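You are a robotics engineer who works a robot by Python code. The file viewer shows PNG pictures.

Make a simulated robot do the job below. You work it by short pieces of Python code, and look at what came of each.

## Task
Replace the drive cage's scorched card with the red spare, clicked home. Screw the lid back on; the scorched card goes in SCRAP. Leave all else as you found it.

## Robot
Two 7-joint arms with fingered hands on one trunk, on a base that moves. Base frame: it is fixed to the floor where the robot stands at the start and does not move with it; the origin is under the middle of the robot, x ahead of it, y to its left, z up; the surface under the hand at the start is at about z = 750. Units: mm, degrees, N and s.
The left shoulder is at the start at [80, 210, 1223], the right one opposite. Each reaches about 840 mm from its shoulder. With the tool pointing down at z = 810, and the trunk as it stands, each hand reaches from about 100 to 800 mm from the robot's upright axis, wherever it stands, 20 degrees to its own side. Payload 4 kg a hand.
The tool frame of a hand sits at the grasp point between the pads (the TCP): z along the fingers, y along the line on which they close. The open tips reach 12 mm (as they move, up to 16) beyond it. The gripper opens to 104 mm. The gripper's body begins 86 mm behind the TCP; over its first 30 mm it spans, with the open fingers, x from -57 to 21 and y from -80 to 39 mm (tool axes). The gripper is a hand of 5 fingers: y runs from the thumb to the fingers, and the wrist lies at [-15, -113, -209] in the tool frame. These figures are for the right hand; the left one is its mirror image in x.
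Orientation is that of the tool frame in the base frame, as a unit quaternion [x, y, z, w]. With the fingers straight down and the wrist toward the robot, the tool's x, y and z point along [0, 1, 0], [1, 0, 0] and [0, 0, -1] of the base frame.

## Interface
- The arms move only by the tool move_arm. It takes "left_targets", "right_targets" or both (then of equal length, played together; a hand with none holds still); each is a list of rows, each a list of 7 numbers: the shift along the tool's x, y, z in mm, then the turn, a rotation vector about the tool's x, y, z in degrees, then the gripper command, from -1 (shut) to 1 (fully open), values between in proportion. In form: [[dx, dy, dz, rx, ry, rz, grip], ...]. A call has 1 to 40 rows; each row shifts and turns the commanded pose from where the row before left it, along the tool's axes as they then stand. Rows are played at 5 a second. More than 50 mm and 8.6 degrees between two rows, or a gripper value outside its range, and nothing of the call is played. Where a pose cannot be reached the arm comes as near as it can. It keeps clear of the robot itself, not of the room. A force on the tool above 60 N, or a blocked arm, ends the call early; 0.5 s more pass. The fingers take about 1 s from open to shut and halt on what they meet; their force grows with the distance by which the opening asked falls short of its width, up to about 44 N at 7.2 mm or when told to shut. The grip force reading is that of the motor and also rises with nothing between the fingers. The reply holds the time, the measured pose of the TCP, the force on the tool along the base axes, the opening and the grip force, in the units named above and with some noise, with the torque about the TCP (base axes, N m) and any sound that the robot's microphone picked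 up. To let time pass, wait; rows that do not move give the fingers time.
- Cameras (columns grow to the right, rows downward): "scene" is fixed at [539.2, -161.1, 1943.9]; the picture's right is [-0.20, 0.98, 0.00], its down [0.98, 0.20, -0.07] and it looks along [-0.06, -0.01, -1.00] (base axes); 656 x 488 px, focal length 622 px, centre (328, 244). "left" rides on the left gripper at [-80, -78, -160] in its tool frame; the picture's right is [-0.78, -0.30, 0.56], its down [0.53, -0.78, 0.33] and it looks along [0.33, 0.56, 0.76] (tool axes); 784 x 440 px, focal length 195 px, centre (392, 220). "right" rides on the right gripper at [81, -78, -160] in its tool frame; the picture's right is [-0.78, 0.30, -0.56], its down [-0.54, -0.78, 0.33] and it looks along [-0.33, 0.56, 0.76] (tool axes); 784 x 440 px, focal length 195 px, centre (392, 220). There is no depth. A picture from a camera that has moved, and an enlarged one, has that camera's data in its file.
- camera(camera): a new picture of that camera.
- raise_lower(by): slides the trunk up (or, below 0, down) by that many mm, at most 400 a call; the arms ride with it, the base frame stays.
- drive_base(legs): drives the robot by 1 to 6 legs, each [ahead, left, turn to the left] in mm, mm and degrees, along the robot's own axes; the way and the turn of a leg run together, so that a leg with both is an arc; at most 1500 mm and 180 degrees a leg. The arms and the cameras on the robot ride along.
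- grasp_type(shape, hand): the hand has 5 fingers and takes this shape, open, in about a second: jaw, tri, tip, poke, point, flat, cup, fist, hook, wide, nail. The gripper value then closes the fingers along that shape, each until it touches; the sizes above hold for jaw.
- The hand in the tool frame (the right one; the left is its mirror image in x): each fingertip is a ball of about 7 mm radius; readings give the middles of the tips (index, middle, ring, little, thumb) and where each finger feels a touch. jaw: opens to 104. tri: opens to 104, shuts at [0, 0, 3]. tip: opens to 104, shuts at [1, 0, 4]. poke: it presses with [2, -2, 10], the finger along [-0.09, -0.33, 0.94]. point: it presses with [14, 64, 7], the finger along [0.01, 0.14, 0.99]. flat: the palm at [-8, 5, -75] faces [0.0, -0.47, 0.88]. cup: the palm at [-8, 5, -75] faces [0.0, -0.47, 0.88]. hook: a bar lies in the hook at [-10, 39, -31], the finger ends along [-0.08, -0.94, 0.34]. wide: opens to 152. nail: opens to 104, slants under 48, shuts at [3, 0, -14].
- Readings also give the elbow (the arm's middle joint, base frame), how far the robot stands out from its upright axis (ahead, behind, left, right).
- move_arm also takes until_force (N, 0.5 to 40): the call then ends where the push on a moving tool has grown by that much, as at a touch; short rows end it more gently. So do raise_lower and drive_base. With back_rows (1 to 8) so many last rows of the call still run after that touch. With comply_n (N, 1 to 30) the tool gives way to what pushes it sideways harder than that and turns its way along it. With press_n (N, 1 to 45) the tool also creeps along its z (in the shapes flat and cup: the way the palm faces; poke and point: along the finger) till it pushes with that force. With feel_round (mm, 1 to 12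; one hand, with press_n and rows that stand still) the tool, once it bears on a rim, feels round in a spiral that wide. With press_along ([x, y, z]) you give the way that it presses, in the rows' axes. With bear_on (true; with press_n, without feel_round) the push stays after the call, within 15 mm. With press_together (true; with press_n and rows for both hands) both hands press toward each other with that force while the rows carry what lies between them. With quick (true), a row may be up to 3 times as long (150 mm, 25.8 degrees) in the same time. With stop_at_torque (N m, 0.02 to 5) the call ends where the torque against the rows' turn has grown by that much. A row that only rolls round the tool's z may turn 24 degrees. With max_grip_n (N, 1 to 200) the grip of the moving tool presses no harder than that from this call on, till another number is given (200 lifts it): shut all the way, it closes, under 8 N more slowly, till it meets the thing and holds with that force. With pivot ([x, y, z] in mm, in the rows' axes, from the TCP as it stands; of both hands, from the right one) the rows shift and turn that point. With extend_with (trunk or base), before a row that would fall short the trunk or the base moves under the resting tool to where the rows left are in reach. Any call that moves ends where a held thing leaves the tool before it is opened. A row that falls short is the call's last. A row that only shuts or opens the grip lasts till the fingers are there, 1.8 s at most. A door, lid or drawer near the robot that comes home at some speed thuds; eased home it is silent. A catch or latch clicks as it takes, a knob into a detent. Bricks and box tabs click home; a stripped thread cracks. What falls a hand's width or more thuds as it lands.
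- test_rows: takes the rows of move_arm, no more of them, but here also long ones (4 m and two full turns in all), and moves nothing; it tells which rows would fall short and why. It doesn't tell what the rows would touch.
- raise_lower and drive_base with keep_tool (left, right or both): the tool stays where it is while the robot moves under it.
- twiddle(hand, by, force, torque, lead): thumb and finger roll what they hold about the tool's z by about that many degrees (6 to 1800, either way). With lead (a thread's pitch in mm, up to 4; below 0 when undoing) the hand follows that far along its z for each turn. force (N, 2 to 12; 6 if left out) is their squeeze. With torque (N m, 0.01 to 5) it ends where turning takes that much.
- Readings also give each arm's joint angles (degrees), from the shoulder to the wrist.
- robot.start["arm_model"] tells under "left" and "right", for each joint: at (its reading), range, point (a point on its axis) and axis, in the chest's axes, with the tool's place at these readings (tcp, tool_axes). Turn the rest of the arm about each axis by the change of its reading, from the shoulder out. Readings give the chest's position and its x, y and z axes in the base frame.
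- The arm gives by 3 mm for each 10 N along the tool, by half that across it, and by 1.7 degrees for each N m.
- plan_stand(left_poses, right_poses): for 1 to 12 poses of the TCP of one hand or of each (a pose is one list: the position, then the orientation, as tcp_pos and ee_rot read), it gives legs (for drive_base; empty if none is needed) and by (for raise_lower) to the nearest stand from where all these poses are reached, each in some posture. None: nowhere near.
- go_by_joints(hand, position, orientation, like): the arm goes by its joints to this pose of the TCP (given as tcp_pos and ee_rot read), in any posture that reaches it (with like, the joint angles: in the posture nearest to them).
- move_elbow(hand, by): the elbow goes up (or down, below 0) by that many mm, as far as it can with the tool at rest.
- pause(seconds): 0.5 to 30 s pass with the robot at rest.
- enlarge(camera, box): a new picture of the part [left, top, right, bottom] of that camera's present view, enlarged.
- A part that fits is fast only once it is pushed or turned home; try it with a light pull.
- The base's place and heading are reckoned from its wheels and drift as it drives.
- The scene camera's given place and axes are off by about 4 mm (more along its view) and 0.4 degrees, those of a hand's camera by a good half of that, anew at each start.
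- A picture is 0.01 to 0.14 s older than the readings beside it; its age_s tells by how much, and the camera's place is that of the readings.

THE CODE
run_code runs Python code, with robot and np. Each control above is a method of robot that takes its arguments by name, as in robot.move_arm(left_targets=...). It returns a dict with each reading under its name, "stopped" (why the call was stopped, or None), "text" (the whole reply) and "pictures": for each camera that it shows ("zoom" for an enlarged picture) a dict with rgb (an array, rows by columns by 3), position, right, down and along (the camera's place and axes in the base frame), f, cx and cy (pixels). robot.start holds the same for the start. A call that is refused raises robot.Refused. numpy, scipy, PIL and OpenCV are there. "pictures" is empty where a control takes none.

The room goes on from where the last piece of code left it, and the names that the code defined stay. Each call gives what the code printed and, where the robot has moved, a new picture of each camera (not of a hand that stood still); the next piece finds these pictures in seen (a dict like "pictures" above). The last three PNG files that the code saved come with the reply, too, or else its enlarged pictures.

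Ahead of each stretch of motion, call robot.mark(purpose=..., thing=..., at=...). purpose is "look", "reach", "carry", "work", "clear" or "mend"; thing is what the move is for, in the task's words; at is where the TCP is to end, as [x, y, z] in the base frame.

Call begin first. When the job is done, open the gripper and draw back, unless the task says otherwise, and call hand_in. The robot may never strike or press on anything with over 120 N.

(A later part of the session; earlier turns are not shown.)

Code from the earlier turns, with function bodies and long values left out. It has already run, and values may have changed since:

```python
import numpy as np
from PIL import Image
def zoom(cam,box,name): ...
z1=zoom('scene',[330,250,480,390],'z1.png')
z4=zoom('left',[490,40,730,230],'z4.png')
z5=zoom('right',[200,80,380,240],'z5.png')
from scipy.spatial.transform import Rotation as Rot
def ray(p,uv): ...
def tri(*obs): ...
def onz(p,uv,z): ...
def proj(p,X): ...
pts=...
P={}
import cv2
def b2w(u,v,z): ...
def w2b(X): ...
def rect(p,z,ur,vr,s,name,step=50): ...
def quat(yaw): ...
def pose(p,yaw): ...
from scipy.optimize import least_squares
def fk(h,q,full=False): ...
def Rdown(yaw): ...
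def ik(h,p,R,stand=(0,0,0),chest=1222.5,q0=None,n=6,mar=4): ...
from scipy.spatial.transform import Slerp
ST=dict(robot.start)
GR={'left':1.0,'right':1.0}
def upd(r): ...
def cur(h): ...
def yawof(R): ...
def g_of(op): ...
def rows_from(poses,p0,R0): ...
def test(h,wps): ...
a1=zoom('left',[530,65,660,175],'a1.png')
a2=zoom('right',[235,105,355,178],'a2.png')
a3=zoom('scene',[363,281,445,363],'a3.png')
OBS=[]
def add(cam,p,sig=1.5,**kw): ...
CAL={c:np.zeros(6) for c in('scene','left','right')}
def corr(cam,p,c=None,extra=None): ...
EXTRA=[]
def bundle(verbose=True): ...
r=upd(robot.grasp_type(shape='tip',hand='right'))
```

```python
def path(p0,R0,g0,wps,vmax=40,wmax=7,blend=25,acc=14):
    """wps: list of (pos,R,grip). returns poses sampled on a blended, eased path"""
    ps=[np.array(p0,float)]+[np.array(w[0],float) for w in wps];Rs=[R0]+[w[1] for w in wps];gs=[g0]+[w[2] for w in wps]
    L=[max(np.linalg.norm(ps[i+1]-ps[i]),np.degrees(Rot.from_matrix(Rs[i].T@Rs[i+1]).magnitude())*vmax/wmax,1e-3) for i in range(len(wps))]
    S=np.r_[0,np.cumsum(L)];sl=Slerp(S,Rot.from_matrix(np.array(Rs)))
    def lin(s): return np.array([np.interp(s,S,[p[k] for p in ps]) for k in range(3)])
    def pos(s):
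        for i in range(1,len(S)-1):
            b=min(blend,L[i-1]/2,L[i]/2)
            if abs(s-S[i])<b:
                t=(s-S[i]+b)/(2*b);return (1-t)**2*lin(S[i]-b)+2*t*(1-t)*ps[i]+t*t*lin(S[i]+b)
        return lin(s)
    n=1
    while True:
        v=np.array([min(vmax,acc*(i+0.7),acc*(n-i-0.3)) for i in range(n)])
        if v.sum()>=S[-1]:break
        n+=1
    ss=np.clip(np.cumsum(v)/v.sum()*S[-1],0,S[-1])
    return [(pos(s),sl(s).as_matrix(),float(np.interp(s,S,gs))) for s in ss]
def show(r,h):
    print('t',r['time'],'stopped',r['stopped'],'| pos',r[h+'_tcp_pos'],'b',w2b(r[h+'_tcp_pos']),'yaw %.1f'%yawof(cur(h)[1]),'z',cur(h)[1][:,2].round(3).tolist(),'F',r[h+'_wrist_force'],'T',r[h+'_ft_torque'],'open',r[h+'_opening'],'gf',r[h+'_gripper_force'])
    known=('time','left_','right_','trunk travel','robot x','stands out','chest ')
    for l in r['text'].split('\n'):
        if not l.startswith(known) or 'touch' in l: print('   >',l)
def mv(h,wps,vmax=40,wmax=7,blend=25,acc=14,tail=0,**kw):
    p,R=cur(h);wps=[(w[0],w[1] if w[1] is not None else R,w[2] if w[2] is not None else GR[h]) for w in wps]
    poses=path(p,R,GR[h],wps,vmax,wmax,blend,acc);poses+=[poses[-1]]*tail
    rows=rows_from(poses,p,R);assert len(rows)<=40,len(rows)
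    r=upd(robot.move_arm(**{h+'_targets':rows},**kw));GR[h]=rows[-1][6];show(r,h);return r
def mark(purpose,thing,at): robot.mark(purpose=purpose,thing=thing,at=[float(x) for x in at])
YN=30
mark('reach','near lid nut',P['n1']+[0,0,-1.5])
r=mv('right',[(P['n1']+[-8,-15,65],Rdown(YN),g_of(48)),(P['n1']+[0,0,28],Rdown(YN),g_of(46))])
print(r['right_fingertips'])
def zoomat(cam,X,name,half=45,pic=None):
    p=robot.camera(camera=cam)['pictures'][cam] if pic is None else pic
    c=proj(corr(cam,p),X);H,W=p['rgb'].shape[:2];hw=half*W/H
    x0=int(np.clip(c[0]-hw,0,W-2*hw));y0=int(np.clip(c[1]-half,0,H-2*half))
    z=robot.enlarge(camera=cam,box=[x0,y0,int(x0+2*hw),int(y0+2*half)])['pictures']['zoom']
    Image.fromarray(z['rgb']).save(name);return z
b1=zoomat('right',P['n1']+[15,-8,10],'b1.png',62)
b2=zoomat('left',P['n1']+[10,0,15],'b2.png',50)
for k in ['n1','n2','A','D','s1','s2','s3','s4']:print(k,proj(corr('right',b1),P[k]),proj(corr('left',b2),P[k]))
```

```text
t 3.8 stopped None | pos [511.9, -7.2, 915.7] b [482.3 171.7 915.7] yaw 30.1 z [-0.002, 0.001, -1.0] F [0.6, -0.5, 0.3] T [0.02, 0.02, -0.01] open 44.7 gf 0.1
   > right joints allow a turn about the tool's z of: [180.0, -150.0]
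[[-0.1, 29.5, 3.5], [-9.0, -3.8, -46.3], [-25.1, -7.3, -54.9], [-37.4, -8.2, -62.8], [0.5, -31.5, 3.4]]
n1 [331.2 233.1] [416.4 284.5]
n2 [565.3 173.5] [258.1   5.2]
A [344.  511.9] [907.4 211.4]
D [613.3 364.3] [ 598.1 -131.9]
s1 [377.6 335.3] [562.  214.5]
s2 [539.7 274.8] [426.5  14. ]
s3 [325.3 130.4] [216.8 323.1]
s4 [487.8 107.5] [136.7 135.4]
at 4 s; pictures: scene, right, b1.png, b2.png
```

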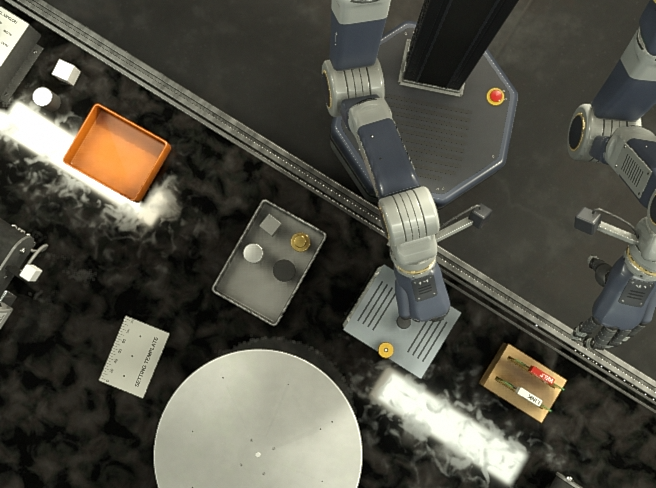

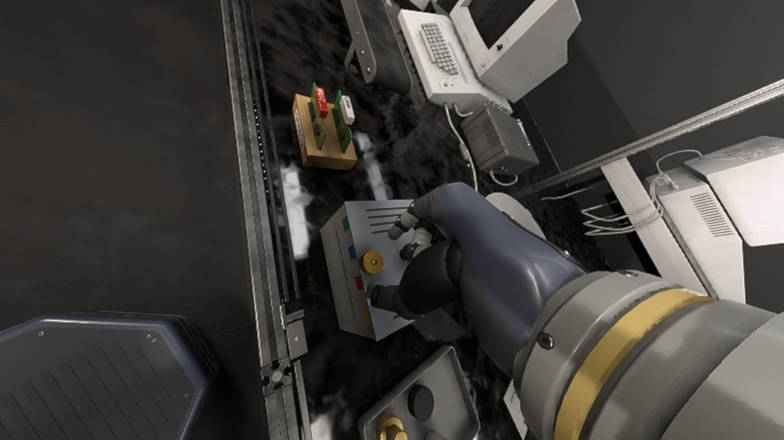

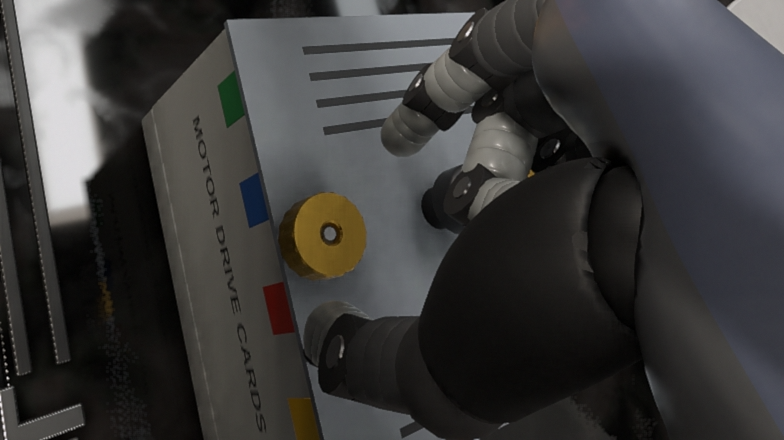

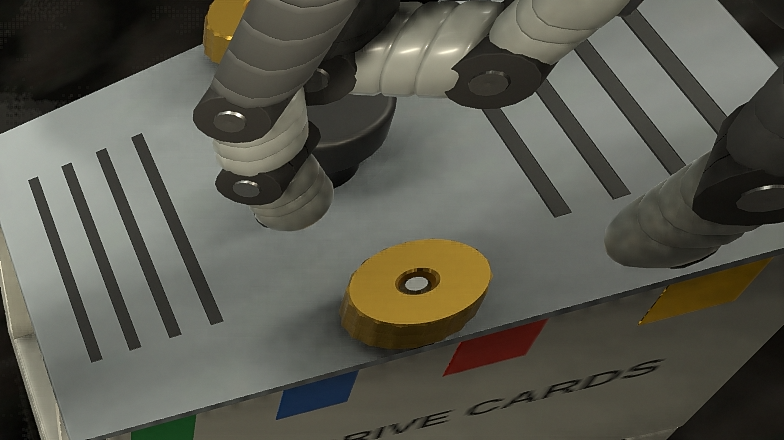

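```python
add('right',b1,1,n1=(330,233.5),s3=(324,131),B=(227,20))
add('left',b2,1,n1=(416.5,283.5),s1=(563,214.5),s3=(217,323),s4=(137,135.5))
bundle(['n1','n2','knob','A'])
def tips(h):
    p,R=cur(h);return [p+R@np.array(t) for t in ST[h+'_fingertips']]
def overlay(cam,pic,name,balls=(),dots=(),lines=(),scale=1):
    q=corr(cam,pic);im=np.ascontiguousarray(pic['rgb']).copy()
    if scale!=1: im=cv2.resize(im,None,fx=scale,fy=scale,interpolation=cv2.INTER_CUBIC)
    def pl(X): return np.round((np.array([proj(q,x) for x in X])*scale-0.5)*16).astype(np.int32)
    for c,rad in balls:
        d=c-q['position'];d/=np.linalg.norm(d);e1=np.cross(d,[.3,.5,.1]);e1/=np.linalg.norm(e1);e2=np.cross(d,e1)
        cv2.polylines(im,[pl([c+rad*(e1*np.cos(t)+e2*np.sin(t)) for t in np.linspace(0,6.283,40)])],True,(0,255,0),1,cv2.LINE_AA,4)
    for X in dots: cv2.circle(im,tuple(int(v) for v in pl([X])[0]),32,(255,0,255),-1,cv2.LINE_AA,4)
    for L in lines: cv2.polylines(im,[pl(L)],False,(0,255,255),1,cv2.LINE_AA,4)
    Image.fromarray(im).save(name)
def circ(c,r): return [np.array(c)+r*np.array([np.cos(t),np.sin(t),0]) for t in np.linspace(0,6.284,50)]
T=tips('right')
for cam,pic,n in[('right',b1,'o1.png'),('left',b2,'o2.png')]:
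    overlay(cam,pic,n,balls=[(T[0],7),(T[4],7)],lines=[circ(P['n1']+[0,0,.5],13),circ(P['n1']+[0,0,-8.5],13)],scale=1.5)
```

```text
A [475.6 -76.5 872.8] bench [472.4  94.  872.8] sd [2.1 1.5 3.2]
n1 [511.6  -7.9 887.3] bench [482.3 170.9 887.3] sd [2.3 1.4 3.1]
n2 [615.9 -46.8 887.4] bench [593.6 170.8 887.4] sd [2.9 1.6 3.1]
rms 0.35 bad []
{'scene': [0.03, -1.97, 3.0, 0.5, -0.05, 0.06], 'left': [-0.62, 0.97, -1.22, -0.12, 0.02, -0.17], 'right': [1.29, 0.28, 2.44, -0.1, 0.0, 0.13]}
at 4 s; pictures: o1.png, o2.png
```

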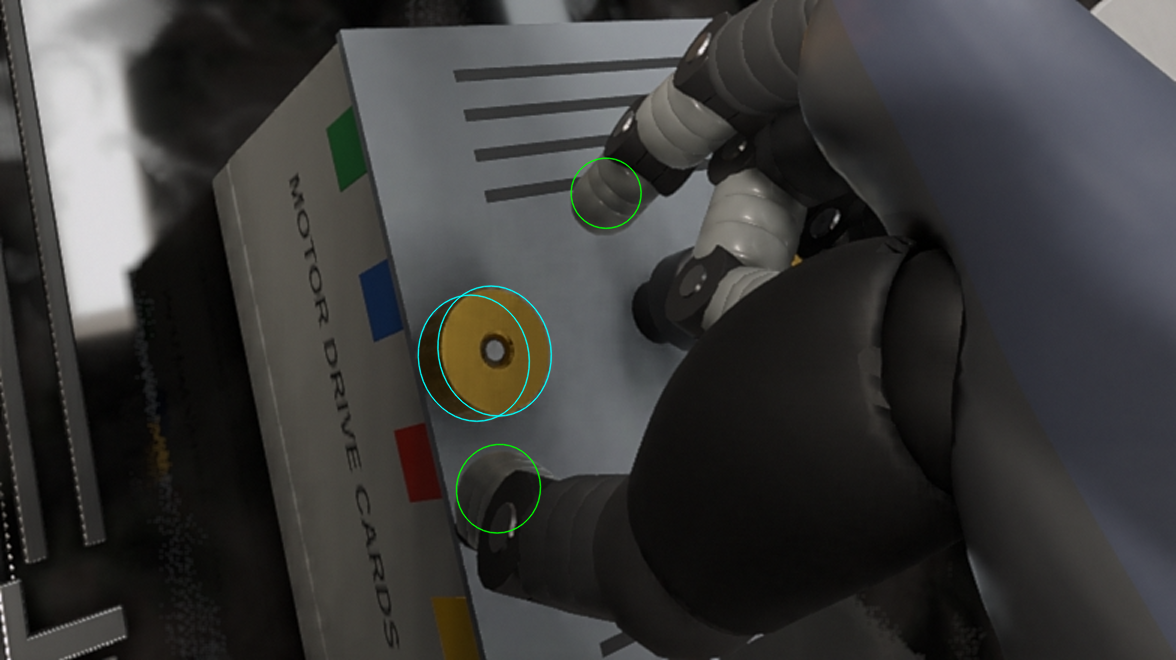

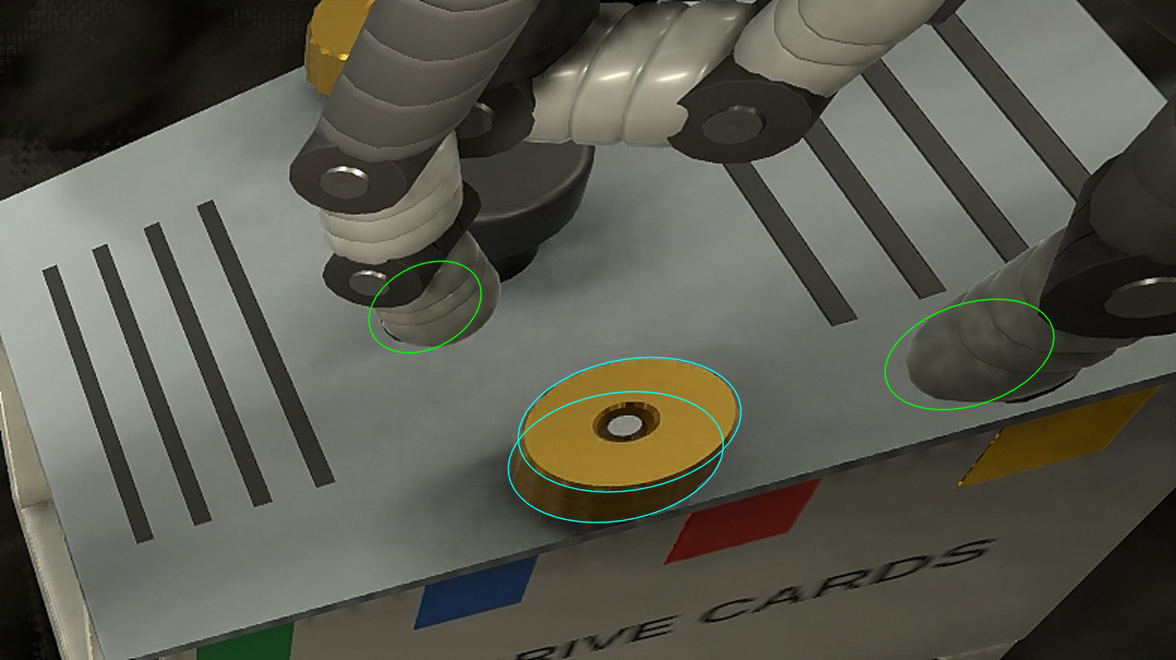

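```python
def fixpt(name,X,sd=0.6):
    X=np.array(X,float);P[name]=X.copy();EXTRA.append(lambda D,name=name,X=X:(D[name]-X)/sd)
fixpt('ti1',T[0]);fixpt('tt1',T[4])
add('right',b1,2,ti1=(404,132),tt1=(333,329))
add('left',b2,3,ti1=(293,202),tt1=(657,233))
bundle(['n1','n2','knob','A','ti1','tt1'])
r=mv('right',[(P['n1']+[0,0,-0.5],Rdown(YN),g_of(40))],vmax=12,until_force=5)
print(r['right_fingertips'])
b1=zoomat('right',P['n1']+[5,-3,0],'b1.png',45)
b2=zoomat('left',P['n1']+[0,0,0],'b2.png',40)
```

```text
A [476.9 -76.3 871. ] bench [473.6  94.8 871. ] sd [0.8 0.8 1.3]
n1 [513.   -7.4 885.6] bench [483.4 171.9 885.6] sd [0.8 0.7 1.2]
n2 [617.7 -46.4 885.8] bench [595.1 171.9 885.8] sd [1.1 0.8 1.3]
ti1 [537.3   7.4 912.1] bench [501.  194.2 912.1] sd [0.5 0.5 0.6]
tt1 [484.5 -22.5 912.4] bench [462.  147.8 912.4] sd [0.5 0.5 0.6]
rms 0.35 bad []
{'scene': [-0.11, -1.78, 1.02, 0.43, -0.06, 0.04], 'left': [-1.25, 1.01, 0.01, -0.14, -0.02, -0.19], 'right': [1.12, -0.25, 3.44, -0.07, -0.01, 0.11]}
t 5.4 stopped None | pos [511.5, -8.6, 884.3] b [482.4 170.2 884.3] yaw 30.1 z [-0.004, 0.0, -1.0] F [0.0, 1.2, -0.3] T [-0.03, -0.01, -0.01] open 40.0 gf 0.1
   > right joints allow a turn about the tool's z of: [170.0, -150.0]
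[[0.1, 27.0, 3.9], [-8.3, -4.5, -46.4], [-24.9, -7.5, -56.1], [-35.6, -8.4, -61.2], [0.2, -28.1, 3.0]]
at 5 s; pictures: scene, right, b1.png, b2.png
```

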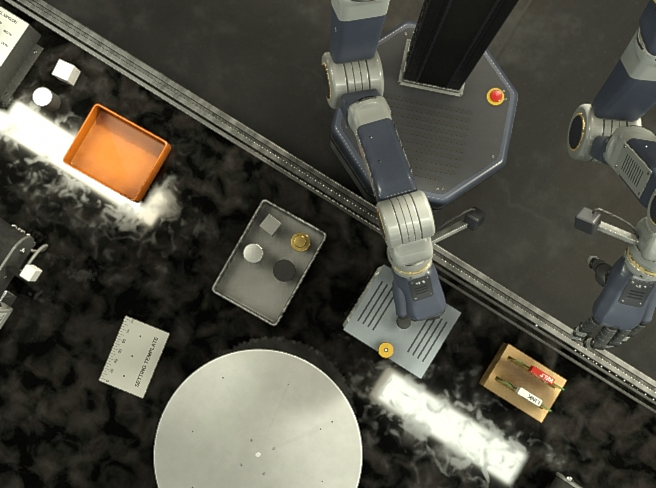

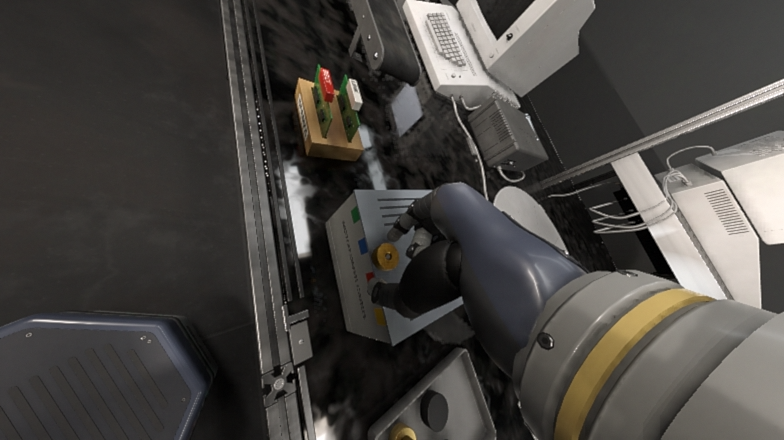

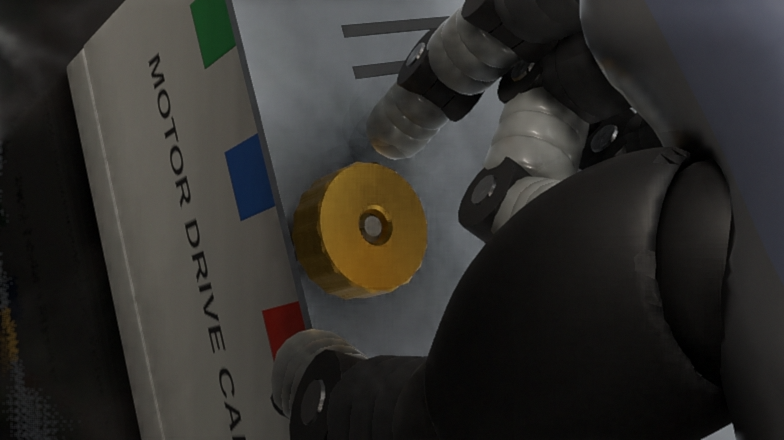

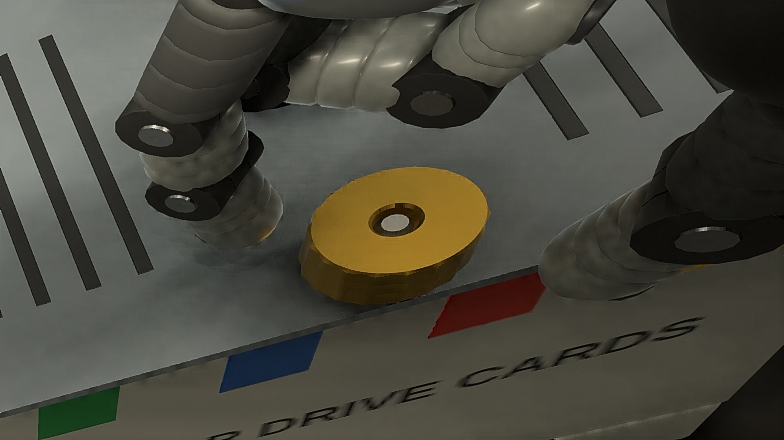

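```python
def rd(h,n=4):
    ps=[];Rs=[];F=[]
    for i in range(n):
        r=robot.camera(camera=h)
        if h+'_tcp_pos' not in r: print(r.keys());return
        upd(r);ps.append(r[h+'_tcp_pos']);Rs.append(r[h+'_ee_rot']);F.append(r[h+'_wrist_force'])
    return np.array(ps),np.array(Rs),np.array(F)
r=robot.camera(camera='right');print(r['text']);print(r.keys())
print([robot.camera(camera='right')['pictures']['right']['position'] for i in range(4)])
add('right',b1,1,n1=(373,226),s3=(355,72.5))
add('left',b2,1,n1=(396,223),s1=(579,137.5),s3=(145,272.5),s4=(45,37))
bundle(['n1','n2','knob','A'])
p,R=cur('right');print(R.T@(P['n1']-p))
```

```text
taken
dict_keys(['stopped', 'text', 'taken', 'pictures'])
[array([ 405.8,   23.2, 1044.5]), array([ 405.8,   23.2, 1044.5]), array([ 405.8,   23.2, 1044.5]), array([ 405.8,   23.2, 1044.5])]
A [476.9 -76.2 871.1] bench [473.6  94.8 871.1] sd [0.8 0.8 1.3]
n1 [513.   -7.4 885.8] bench [483.4 171.9 885.8] sd [0.8 0.6 1.2]
n2 [617.6 -46.4 885.9] bench [595.  171.8 885.9] sd [1.1 0.8 1.3]
rms 0.37 bad []
{'scene': [-0.05, -1.83, 1.16, 0.43, -0.06, 0.05], 'left': [-0.98, 1.0, 0.44, -0.13, 0.01, -0.22], 'right': [1.1, -0.41, 3.36, -0.09, -0.01, 0.1]}
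[ 0.3  1.9 -1.5]
at 5 s; pictures: none, as the robot has not moved
```

```python
r=upd(robot.move_arm(right_targets=[[0.3,1.9,0,0,0,0,g_of(31)]]));GR['right']=g_of(31);show(r,'right')
mark('work','near lid nut',P['n1'])
r=upd(robot.twiddle(hand='right',by=-360,lead=-1.0,force=8));print(r['text'])
b1=zoomat('right',P['n1']+[5,-3,0],'b1.png',45)
b2=zoomat('left',P['n1']+[0,0,0],'b2.png',40)
```

```text
t 6.1 stopped None | pos [513.8, -7.2, 883.0] b [484.1 172.3 883. ] yaw 30.1 z [-0.004, 0.0, -1.0] F [-0.8, -1.0, -0.3] T [0.01, -0.02, 0.02] open 30.0 gf 0.1
   > right_touch: [[1.3, 12.2, 3.2], -, -, -, [0.5, -13.1, 1.7]]
   > right joints allow a turn about the tool's z of: [170.0, -140.0]
time: 43.0
left_tcp_pos: [472.2, 226.0, 993.6]
left_ee_rot: [0.708, 0.707, 0.0, -0.001]
left_wrist_force: [0.0, -0.4, -0.2]
left_mean force: [-0.07, -0.03, 0.07]
left_ft_torque: [-0.02, -0.01, 0.0]
left_opening: 103.7
left_gripper_force: 0.0
left_shape: jaw
left_fingertips: [[-5.9, 58.1, 3.6], [11.1, 58.9, 4.2], [27.7, 59.3, 0.2], [42.4, 57.5, -18.4], [-0.2, -58.6, 1.8]]
left_joint angles: [6.2, 27.6, -0.1, 117.0, 3.9, -107.7, -3.7]
left_elbow: [200.1, 223.4, 948.4]
right_tcp_pos: [515.5, -6.2, 886.0]
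right_ee_rot: [0.5, 0.866, 0.0, 0.002]
right_wrist_force: [-1.0, -0.1, -0.3]
right_mean force: [-0.09, -0.01, -0.41]
right_ft_torque: [0.0, 0.02, 0.0]
right_opening: 32.3
right_gripper_force: 0.1
right_shape: tip
right_fingertips: [[0.3, 23.6, 3.8], [-7.9, -3.3, -47.2], [-24.9, -7.5, -56.1], [-36.0, -7.9, -62.1], [-0.7, -22.8, 2.9]]
right_joint angles: [-12.0, 25.3, -12.5, 92.2, 8.2, -79.7, -3.8]
right_elbow: [187.4, -190.5, 943.2]
trunk travel left (down, up): [-598.0, 242.0]
robot x, y, heading: [-1.3, 1.1, 0.1]
stands out: [567.0, 270.0, 288.0, 286.0]
chest position: [3.0, 0.3, 1222.5]
chest axes: [[1.0, 0.0, -0.0024], [0.0, 1.0, -0.0004], [0.0024, 0.0004, 1.0]]
fingers rolled: -360.0
strokes: 4
at 43 s; pictures: scene, right, b1.png, b2.png
```

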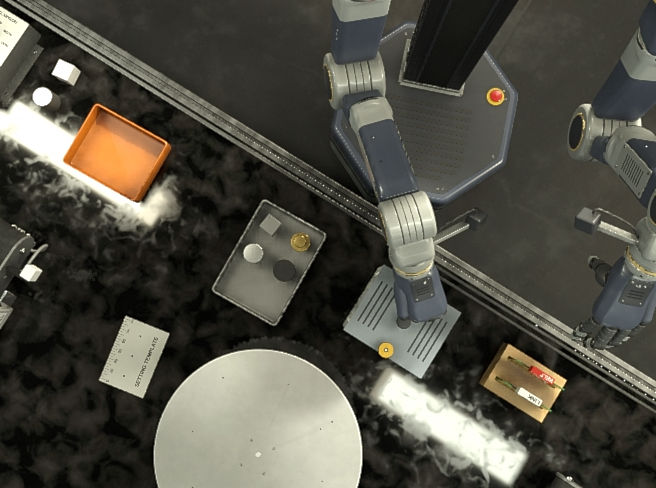

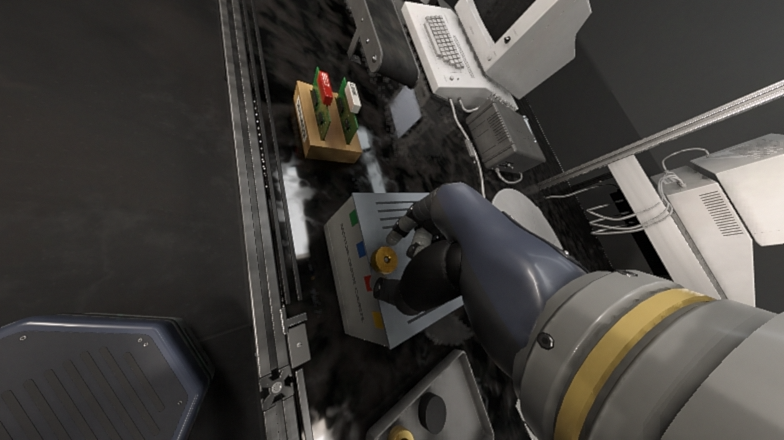

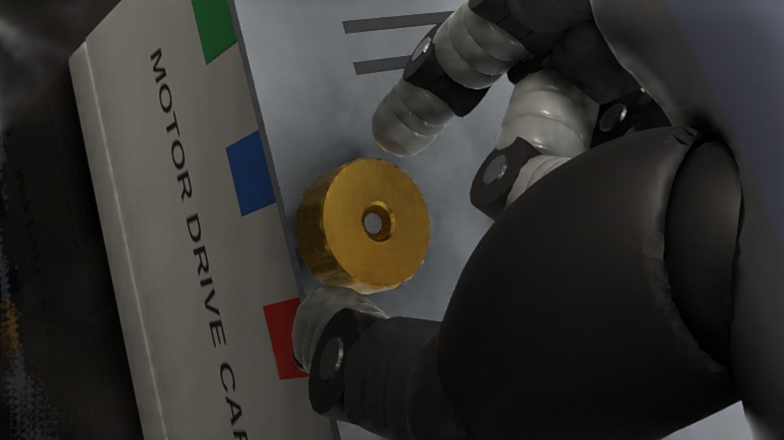

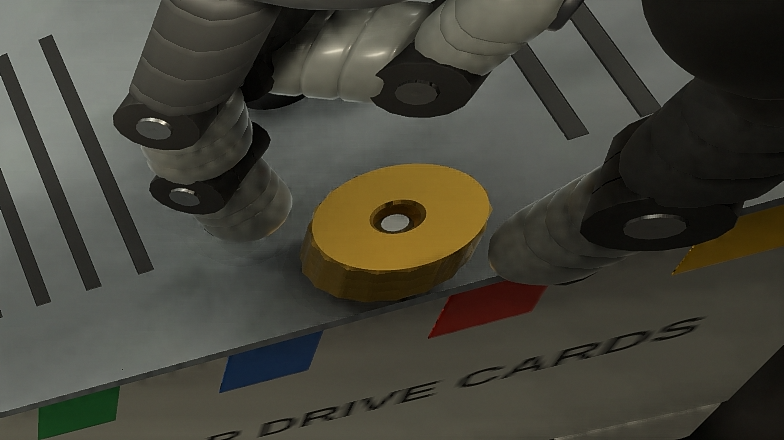

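```python
import time; t0=time.time()
GR['right']=g_of(32)
r=upd(robot.twiddle(hand='right',by=-1080,lead=-1.0,force=8));show(r,'right');print(r['right_fingertips'])
b1=zoomat('right',P['n1']+[5,-3,0],'b1.png',45)
b2=zoomat('left',P['n1']+[0,0,0],'b2.png',40)
print(time.time()-t0)
for dz in (0,1,2,3,4,5,6):print(dz,proj(corr('left',b2),P['n1']+[0,0,dz]),proj(corr('right',b1),P['n1']+[0,0,dz]))
```

```text
t 111.4 stopped None | pos [514.8, -8.4, 887.8] b [485.4 171.6 887.8] yaw 159.9 z [-0.007, 0.003, -1.0] F [-0.3, 0.0, 0.2] T [-0.01, -0.04, -0.01] open 30.2 gf 0.0
   > fingers rolled: -850.0
   > strokes: 6
[[0.3, 23.6, 3.8], [-8.9, -4.2, -46.5], [-24.9, -7.4, -55.1], [-36.8, -7.9, -61.8], [-0.7, -22.8, 2.9]]
135.09538531303406
0 [397.4 224.1] [406.4 199.4]
1 [398.7 221. ] [409.1 198.4]
2 [400.  217.9] [411.8 197.4]
3 [401.3 214.8] [414.6 196.4]
4 [402.6 211.6] [417.3 195.3]
5 [404.  208.5] [420.1 194.3]
6 [405.3 205.3] [423.  193.3]
at 111 s; pictures: scene, right, b1.png, b2.png
```

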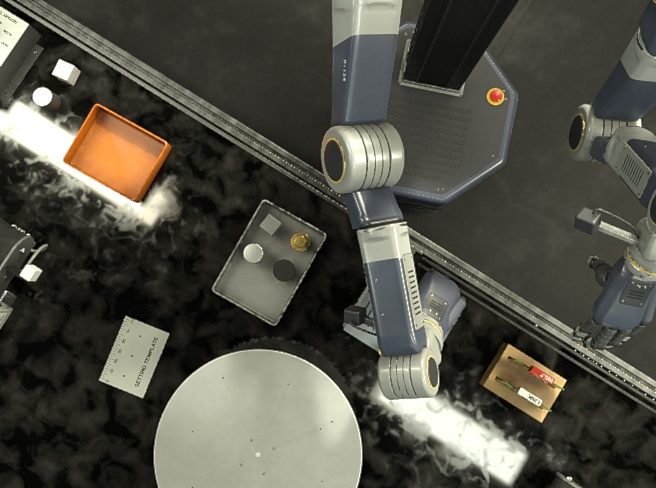

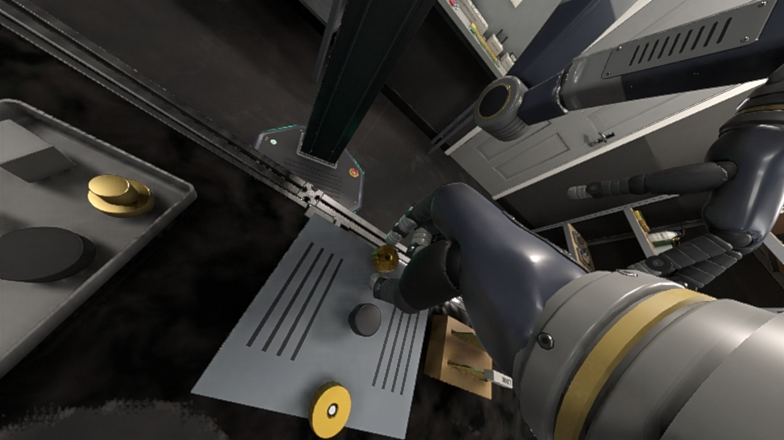

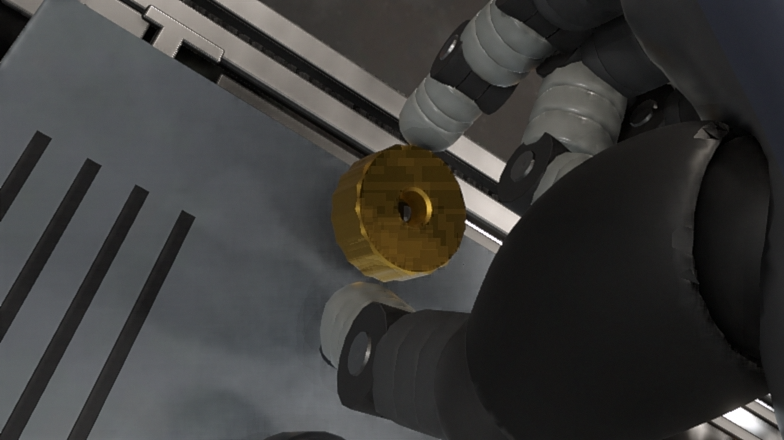

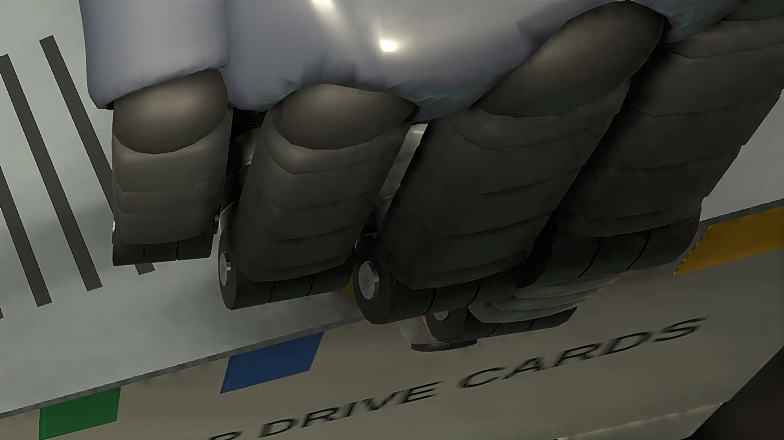

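```python
print(r['text']);print({k:v for k,v in r.items() if k not in ('text','pictures') and not k.startswith(('left','right'))})
c1=b1
add('right',b1,1.2,s1=(187,213))
bundle(['n1','n2'])
for dz in (2,3,4,5):print(dz,proj(corr('right',b1),P['n1']+[0,0,dz]))
overlay('right',b1,'o1.png',lines=[circ(P['n1']+[0,0,.5+3.4],13),circ(P['n1']+[0,0,-8.5+3.4],13)],dots=[P['n1'],P['s1'],P['A']],scale=1.5)
```

```text
time: 111.4
left_tcp_pos: [472.5, 226.1, 993.6]
left_ee_rot: [0.708, 0.707, 0.0, -0.001]
left_wrist_force: [0.1, 0.6, -0.4]
left_mean force: [0.09, -0.12, 0.01]
left_ft_torque: [-0.01, -0.03, 0.04]
left_opening: 103.7
left_gripper_force: 0.0
left_shape: jaw
left_fingertips: [[-5.9, 58.1, 3.6], [11.1, 58.9, 4.2], [27.7, 59.3, 0.2], [42.4, 57.5, -18.4], [-0.2, -58.6, 1.8]]
left_joint angles: [6.2, 27.6, -0.1, 117.1, 3.9, -107.8, -3.7]
left_elbow: [200.1, 223.4, 948.4]
right_tcp_pos: [514.8, -8.4, 887.8]
right_ee_rot: [-0.573, 0.82, 0.003, -0.002]
right_wrist_force: [-0.3, 0.0, 0.2]
right_mean force: [-1.43, 0.09, 8.53]
right_ft_torque: [-0.01, -0.04, -0.01]
right_opening: 30.2
right_gripper_force: 0.0
right_shape: tip
right_fingertips: [[0.3, 23.6, 3.8], [-8.9, -4.2, -46.5], [-24.9, -7.4, -55.1], [-36.8, -7.9, -61.8], [-0.7, -22.8, 2.9]]
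right_joint angles: [-13.7, 69.2, -26.4, 18.8, 50.9, -113.2, -133.3]
right_elbow: [347.5, -153.1, 1100.6]
trunk travel left (down, up): [-598.0, 242.0]
robot x, y, heading: [-1.3, 1.1, 0.1]
stands out: [685.0, 270.0, 288.0, 287.0]
chest position: [5.7, 1.6, 1223.9]
chest axes: [[1.0, 0.0, -0.0031], [0.0, 1.0, -0.0005], [0.0031, 0.0005, 1.0]]
fingers rolled: -850.0
strokes: 6
{'stopped': None, 'time': 111.4, 'trunk travel left (down, up)': [-598.0, 242.0], 'robot x, y, heading': [-1.3, 1.1, 0.1], 'stands out': [685.0, 270.0, 288.0, 287.0], 'chest position': [5.7, 1.6, 1223.9], 'chest axes': [[1.0, 0.0, -0.0031], [0.0, 1.0, -0.0005], [0.0031, 0.0005, 1.0]], 'fingers rolled': -850.0, 'strokes': 6}
n1 [514.2  -7.6 884.7] bench [484.6 172.1 884.7] sd [0.4 0.3 0.9]
n2 [619.2 -46.6 884.8] bench [596.6 172.1 884.8] sd [0.6 0.5 1. ]
rms 0.38 bad []
{'scene': [-0.29, -1.74, -0.71, 0.38, -0.1, 0.04], 'left': [-0.9, 0.55, 0.9, -0.14, -0.07, -0.23], 'right': [1.38, -0.59, 4.38, -0.07, 0.0, 0.11]}
2 [406.  206.6]
3 [408.8 205.6]
4 [411.5 204.6]
5 [414.3 203.6]
at 111 s; pictures: o1.png
```

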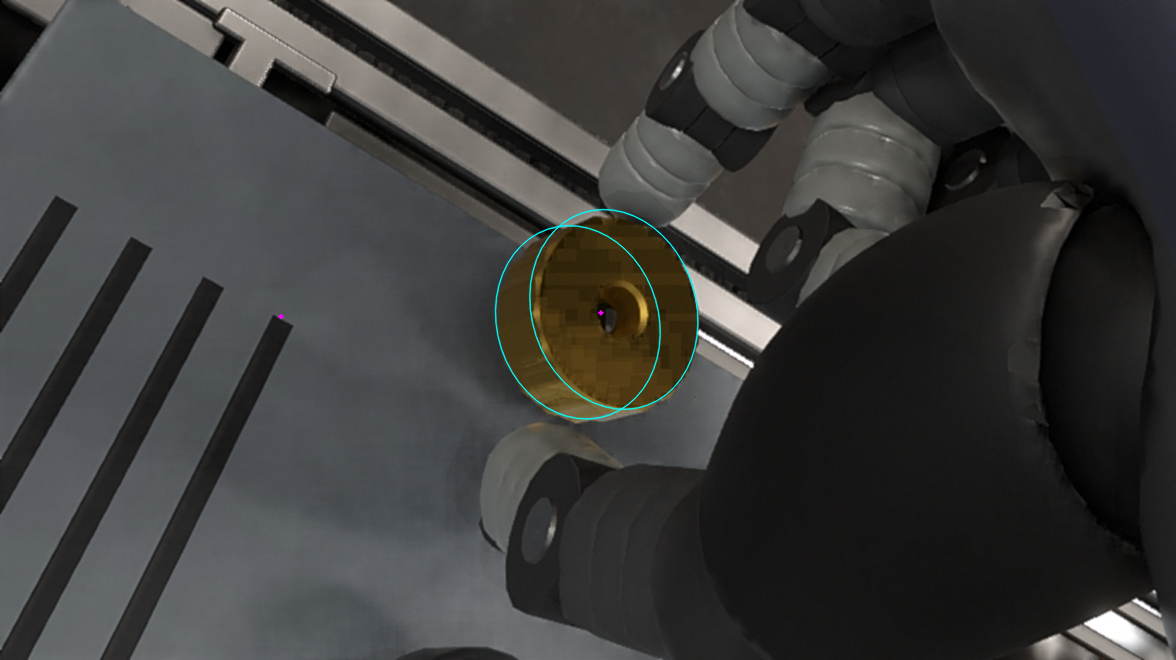

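```python
def roll(h,p1,yaw1,g,step=16,lead_in=1):
    p,R=cur(h);y0=yawof(R);d=yaw1-y0
    n=int(np.ceil(abs(d)/step))+1
    v=np.ones(n);v[0]=v[-1]=0.5;s=np.cumsum(v)/v.sum()
    rows=[[0,0,0,0,0,0,g]]*lead_in+[[0,0,0,0,0,float(-d*x/v.sum()),g] for x in v]
    r=upd(getattr(robot,'move_arm')(**{h+'_targets':rows}));GR[h]=g;show(r,h);return r
r=roll('right',None,-10,g_of(38))
print(r['right_joint angles'])
p,R=cur('right');print('nut in tool',R.T@(P['n1']+[0,0,3.4]-p))
b1=zoomat('right',P['n1']+[5,-3,0],'b1.png',45)
b2=zoomat('left',P['n1']+[0,0,0],'b2.png',40)
overlay('right',b1,'o1.png',lines=[circ(P['n1']+[0,0,.5+3.4],13),circ(P['n1']+[0,0,-8.5+3.4],13)],dots=[P['n1'],P['s1'],P['s3'],P['A']],scale=1)
```

```text
t 115.4 stopped None | pos [513.6, -8.2, 888.4] b [484.2 171.3 888.4] yaw -10.1 z [-0.005, 0.003, -1.0] F [-0.6, -0.3, -0.6] T [0.0, -0.02, 0.01] open 35.3 gf 0.0
   > right joints allow a turn about the tool's z of: [130.0, -180.0]
[-24.3, 27.6, -11.9, 89.3, -20.1, -89.3, 41.7]
nut in tool [0.7 0.5 0.3]
at 115 s; pictures: scene, right, b1.png, b2.png, o1.png
```

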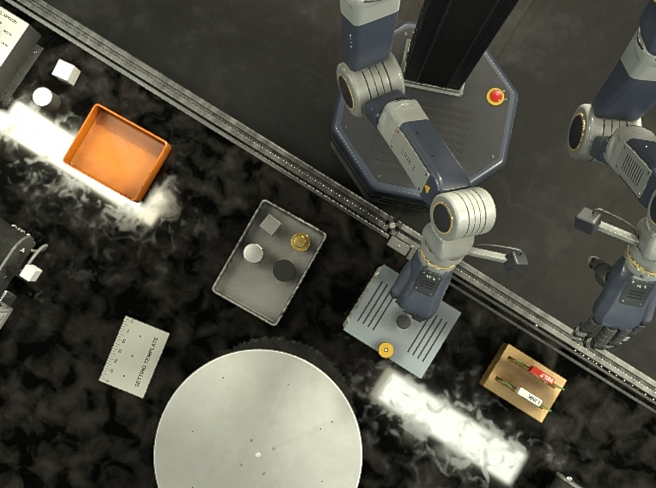

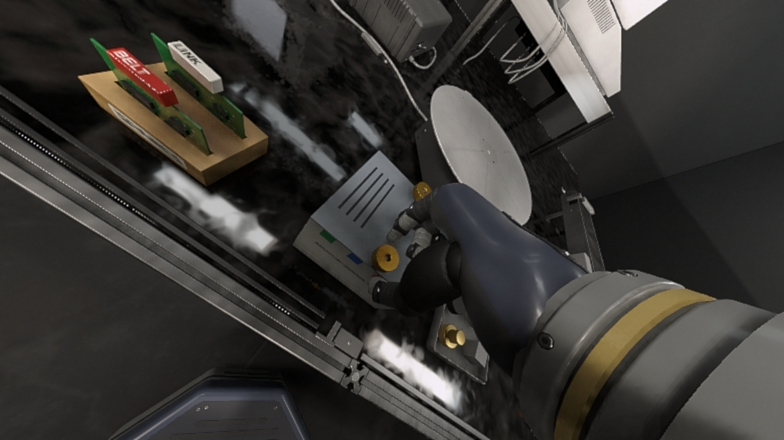

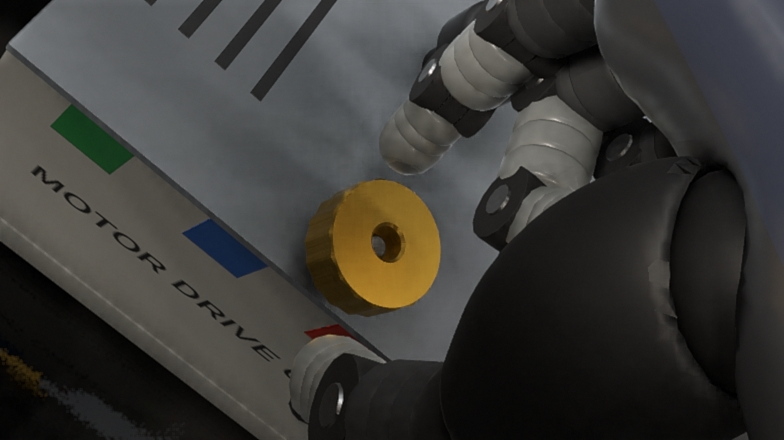

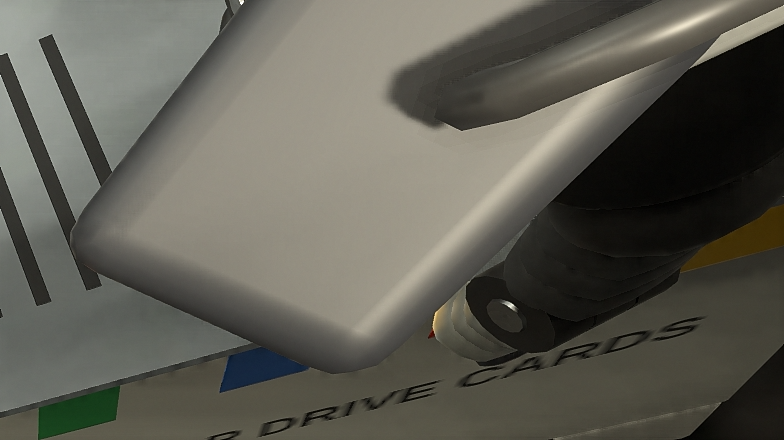

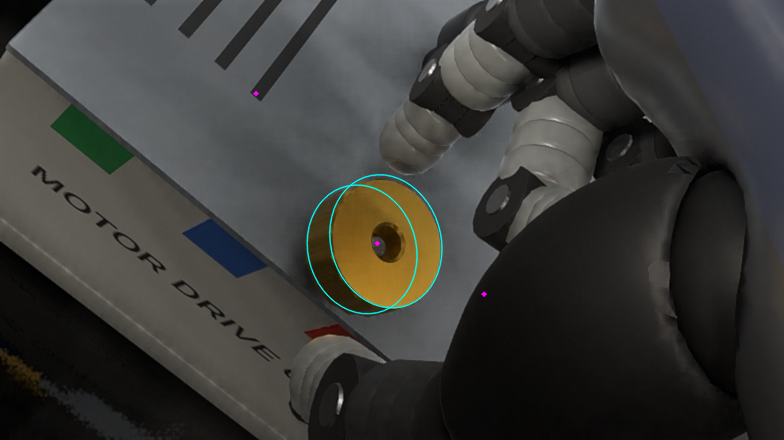

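```python
add('right',b1,1.2,s3=(256,97),B=(6,47))
t0=time.time()
r=upd(robot.twiddle(hand='right',by=-1440,lead=-1.0,force=8));print('\n'.join(l for l in r['text'].split('\n') if not l.startswith('left')));print(time.time()-t0)
b1=zoomat('right',P['n1']+[5,-3,4],'b1.png',45)
for dz in (4,6,8,10):print(dz,proj(corr('right',b1),P['n1']+[0,0,dz]))
```

```text
time: 125.1
right_tcp_pos: [512.9, -6.0, 893.8]
right_ee_rot: [-0.503, 0.864, 0.004, -0.001]
right_wrist_force: [0.0, 0.7, -1.5]
right_ft_torque: [-0.01, 0.04, -0.03]
right_opening: 19.6
right_gripper_force: 8.0
right_shape: tip
right_fingertips: [[1.4, 16.1, 3.5], [-7.9, -1.7, -58.7], [-25.5, -3.8, -64.9], [-37.1, -5.8, -69.6], [1.2, -19.8, 2.2]]
right_touch: [[-0.2, 11.0, 3.6], -, -, -, [1.0, -15.0, 2.6]]
right_joint angles: [-10.8, 65.1, -23.6, 27.6, 52.4, -112.7, -122.3]
right_elbow: [340.5, -171.1, 1081.3]
trunk travel left (down, up): [-598.0, 242.0]
robot x, y, heading: [-1.3, 1.1, 0.1]
stands out: [678.0, 270.0, 288.0, 285.0]
chest position: [3.1, 0.4, 1223.2]
chest axes: [[1.0, 0.0, -0.0029], [0.0, 1.0, -0.0005], [0.0029, 0.0005, 1.0]]
fingers rolled: -160.0
strokes: 2
stopped: it has come off its thread and is still held
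16.9464328289032
4 [404.9 195.7]
6 [410.3 193.7]
8 [415.8 191.8]
10 [421.4 189.8]
at 125 s; pictures: scene, right, b1.png
```

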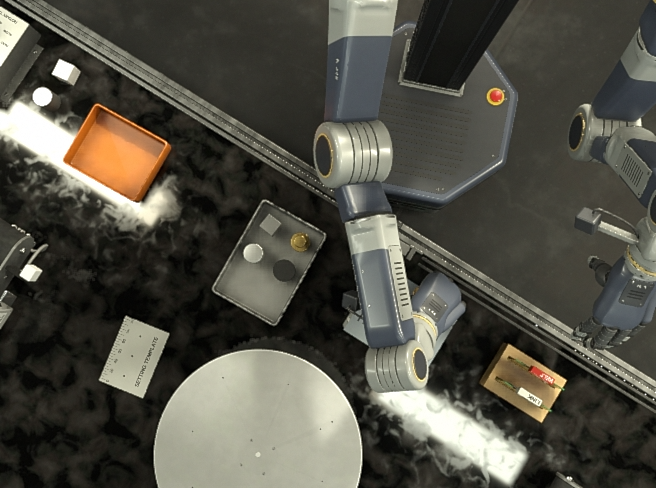

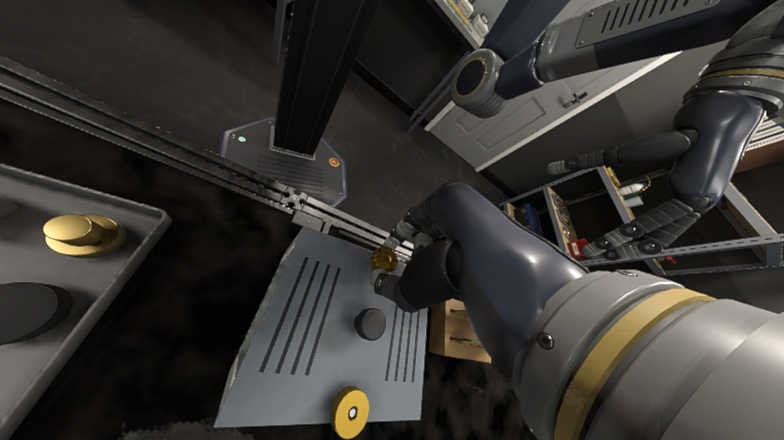

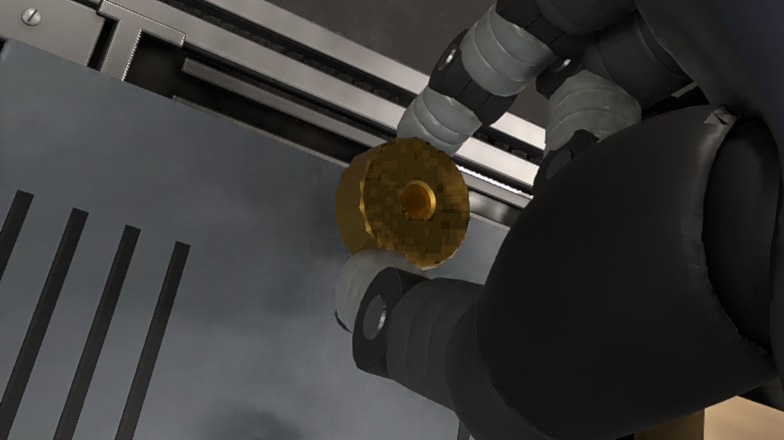

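```python
p,R=cur('right');off1=p.copy()
S1=b2w(510,42,765);S2=b2w(580,42,765);YS=-12
mark('carry','near lid nut',S1)
GR['right']=-1
r=mv('right',[(p+[0,0,24],R,-1)],vmax=8,max_grip_n=10)
p,R=cur('right')
b1=zoomat('right',p,'b1.png',45)
r=mv('right',[(b2w(495,110,928),Rdown(70),-1),(b2w(510,42,915),Rdown(YS),-1),(b2w(510,42,790),Rdown(YS),-1)],wmax=8,vmax=40)
p,R=cur('right');print(r['right_fingertips'])
b2=zoomat('right',p,'b2.png',45)
```

```text
t 126.2 stopped None | pos [514.2, -6.2, 918.3] b [484.1 173.4 918.3] yaw 150.4 z [-0.006, 0.006, -1.0] F [-0.3, 0.3, -0.2] T [-0.01, -0.01, 0.03] open 17.6 gf 9.8
   > right_touch: [[0.3, 11.3, 4.4], -, -, -, [-0.1, -13.6, 3.2]]
   > right joints allow a turn about the tool's z of: [290.0, -30.0]
t 132.4 stopped None | pos [492.0, -138.7, 789.4] b [509.5  41.5 789.4] yaw -11.8 z [0.0, 0.003, -1.0] F [0.2, -0.1, -0.9] T [-0.01, 0.0, -0.01] open 19.0 gf 10.0
   > right_touch: [[-0.1, 10.3, 4.2], -, -, -, [1.2, -13.7, 3.4]]
   > right joints allow a turn about the tool's z of: [160.0, -200.0]
[[-0.7, 15.7, 3.2], [-7.9, -1.7, -58.7], [-25.5, -3.8, -64.9], [-37.1, -5.8, -69.6], [-0.8, -19.8, 3.2]]
at 132 s; pictures: scene, right, b1.png, b2.png
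```

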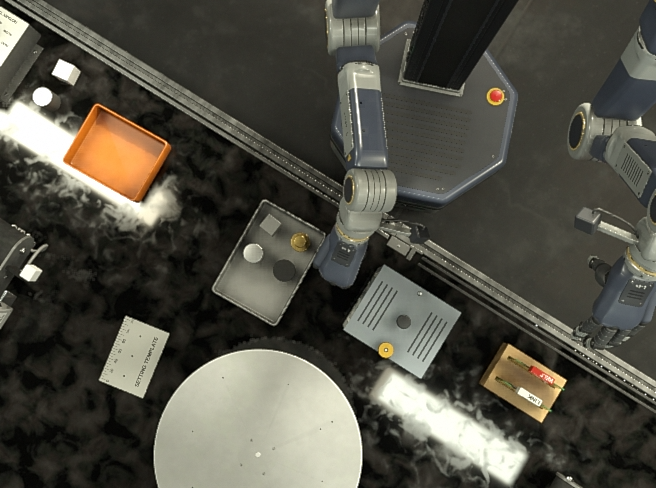

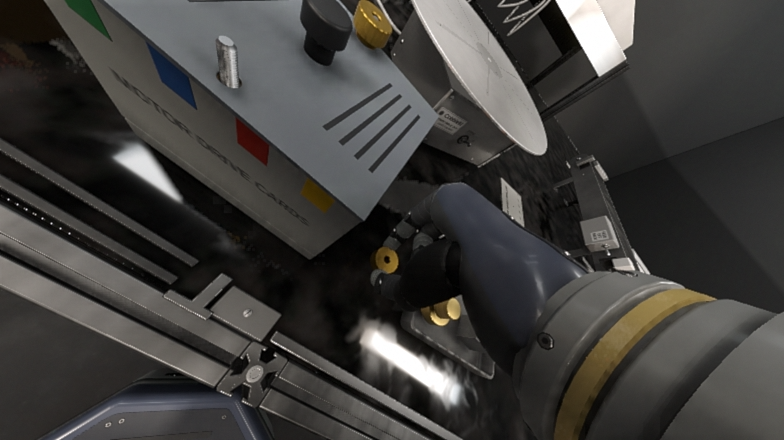

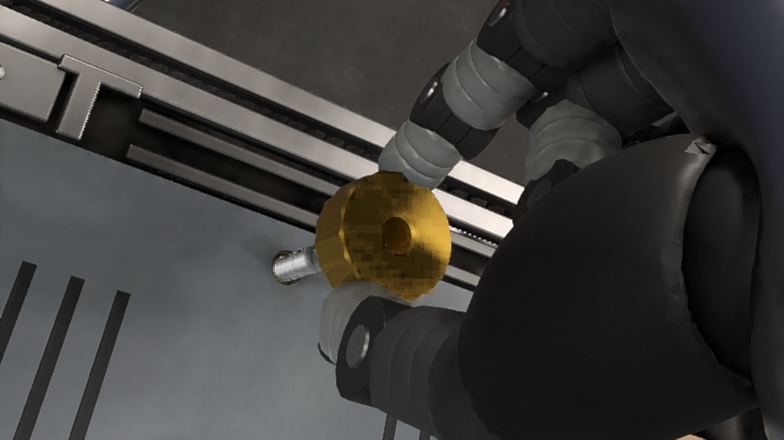

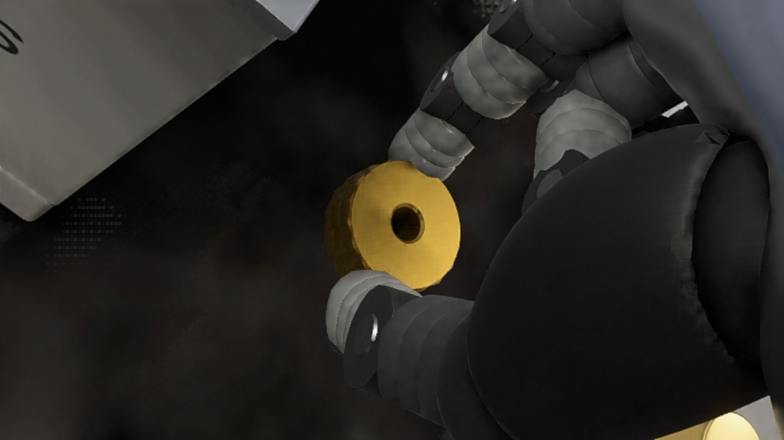

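```python
d1=zoomat('right',P['n1']+[0,0,-7],'d1.png',45)
d2=zoomat('right',P['A']+[0,0,-40],'d2.png',60)
print(proj(corr('right',d1),P['n1']),proj(corr('right',d1),P['n1']+[0,0,-14.5]),proj(corr('right',d2),P['A']),proj(corr('right',d2),P['s1']))
p,R=cur('right')
r=mv('right',[(np.r_[p[:2],757],R,-1)],vmax=4,until_force=2.5)
p,R=cur('right')
b2=zoomat('right',p,'b2.png',45)
```

```text
[385.5 131. ] [404.1 311.2] [495.6 144.6] [ 352.2 -189.8]
t 134.6 stopped stopped in row 9 (right hand): the force on the tool changed by as much as was asked; the commanded pose now lies on the row's line, as far along as the tool got | pos [492.6, -138.2, 765.1] b [509.9  42.2 765.1] yaw -11.8 z [0.0, 0.003, -1.0] F [0.6, -0.2, -0.8] T [-0.01, -0.02, 0.02] open 19.2 gf 9.9
   > right_touch: [[-0.2, 11.9, 4.5], -, -, -, [0.4, -14.6, 2.5]]
   > right joints allow a turn about the tool's z of: [150.0, -200.0]
   > stopped in row 9 (right hand): the force on the tool changed by as much as was asked; the commanded pose now lies on the row's line, as far along as the tool got
at 135 s; pictures: scene, right, d1.png, d2.png, b2.png
```

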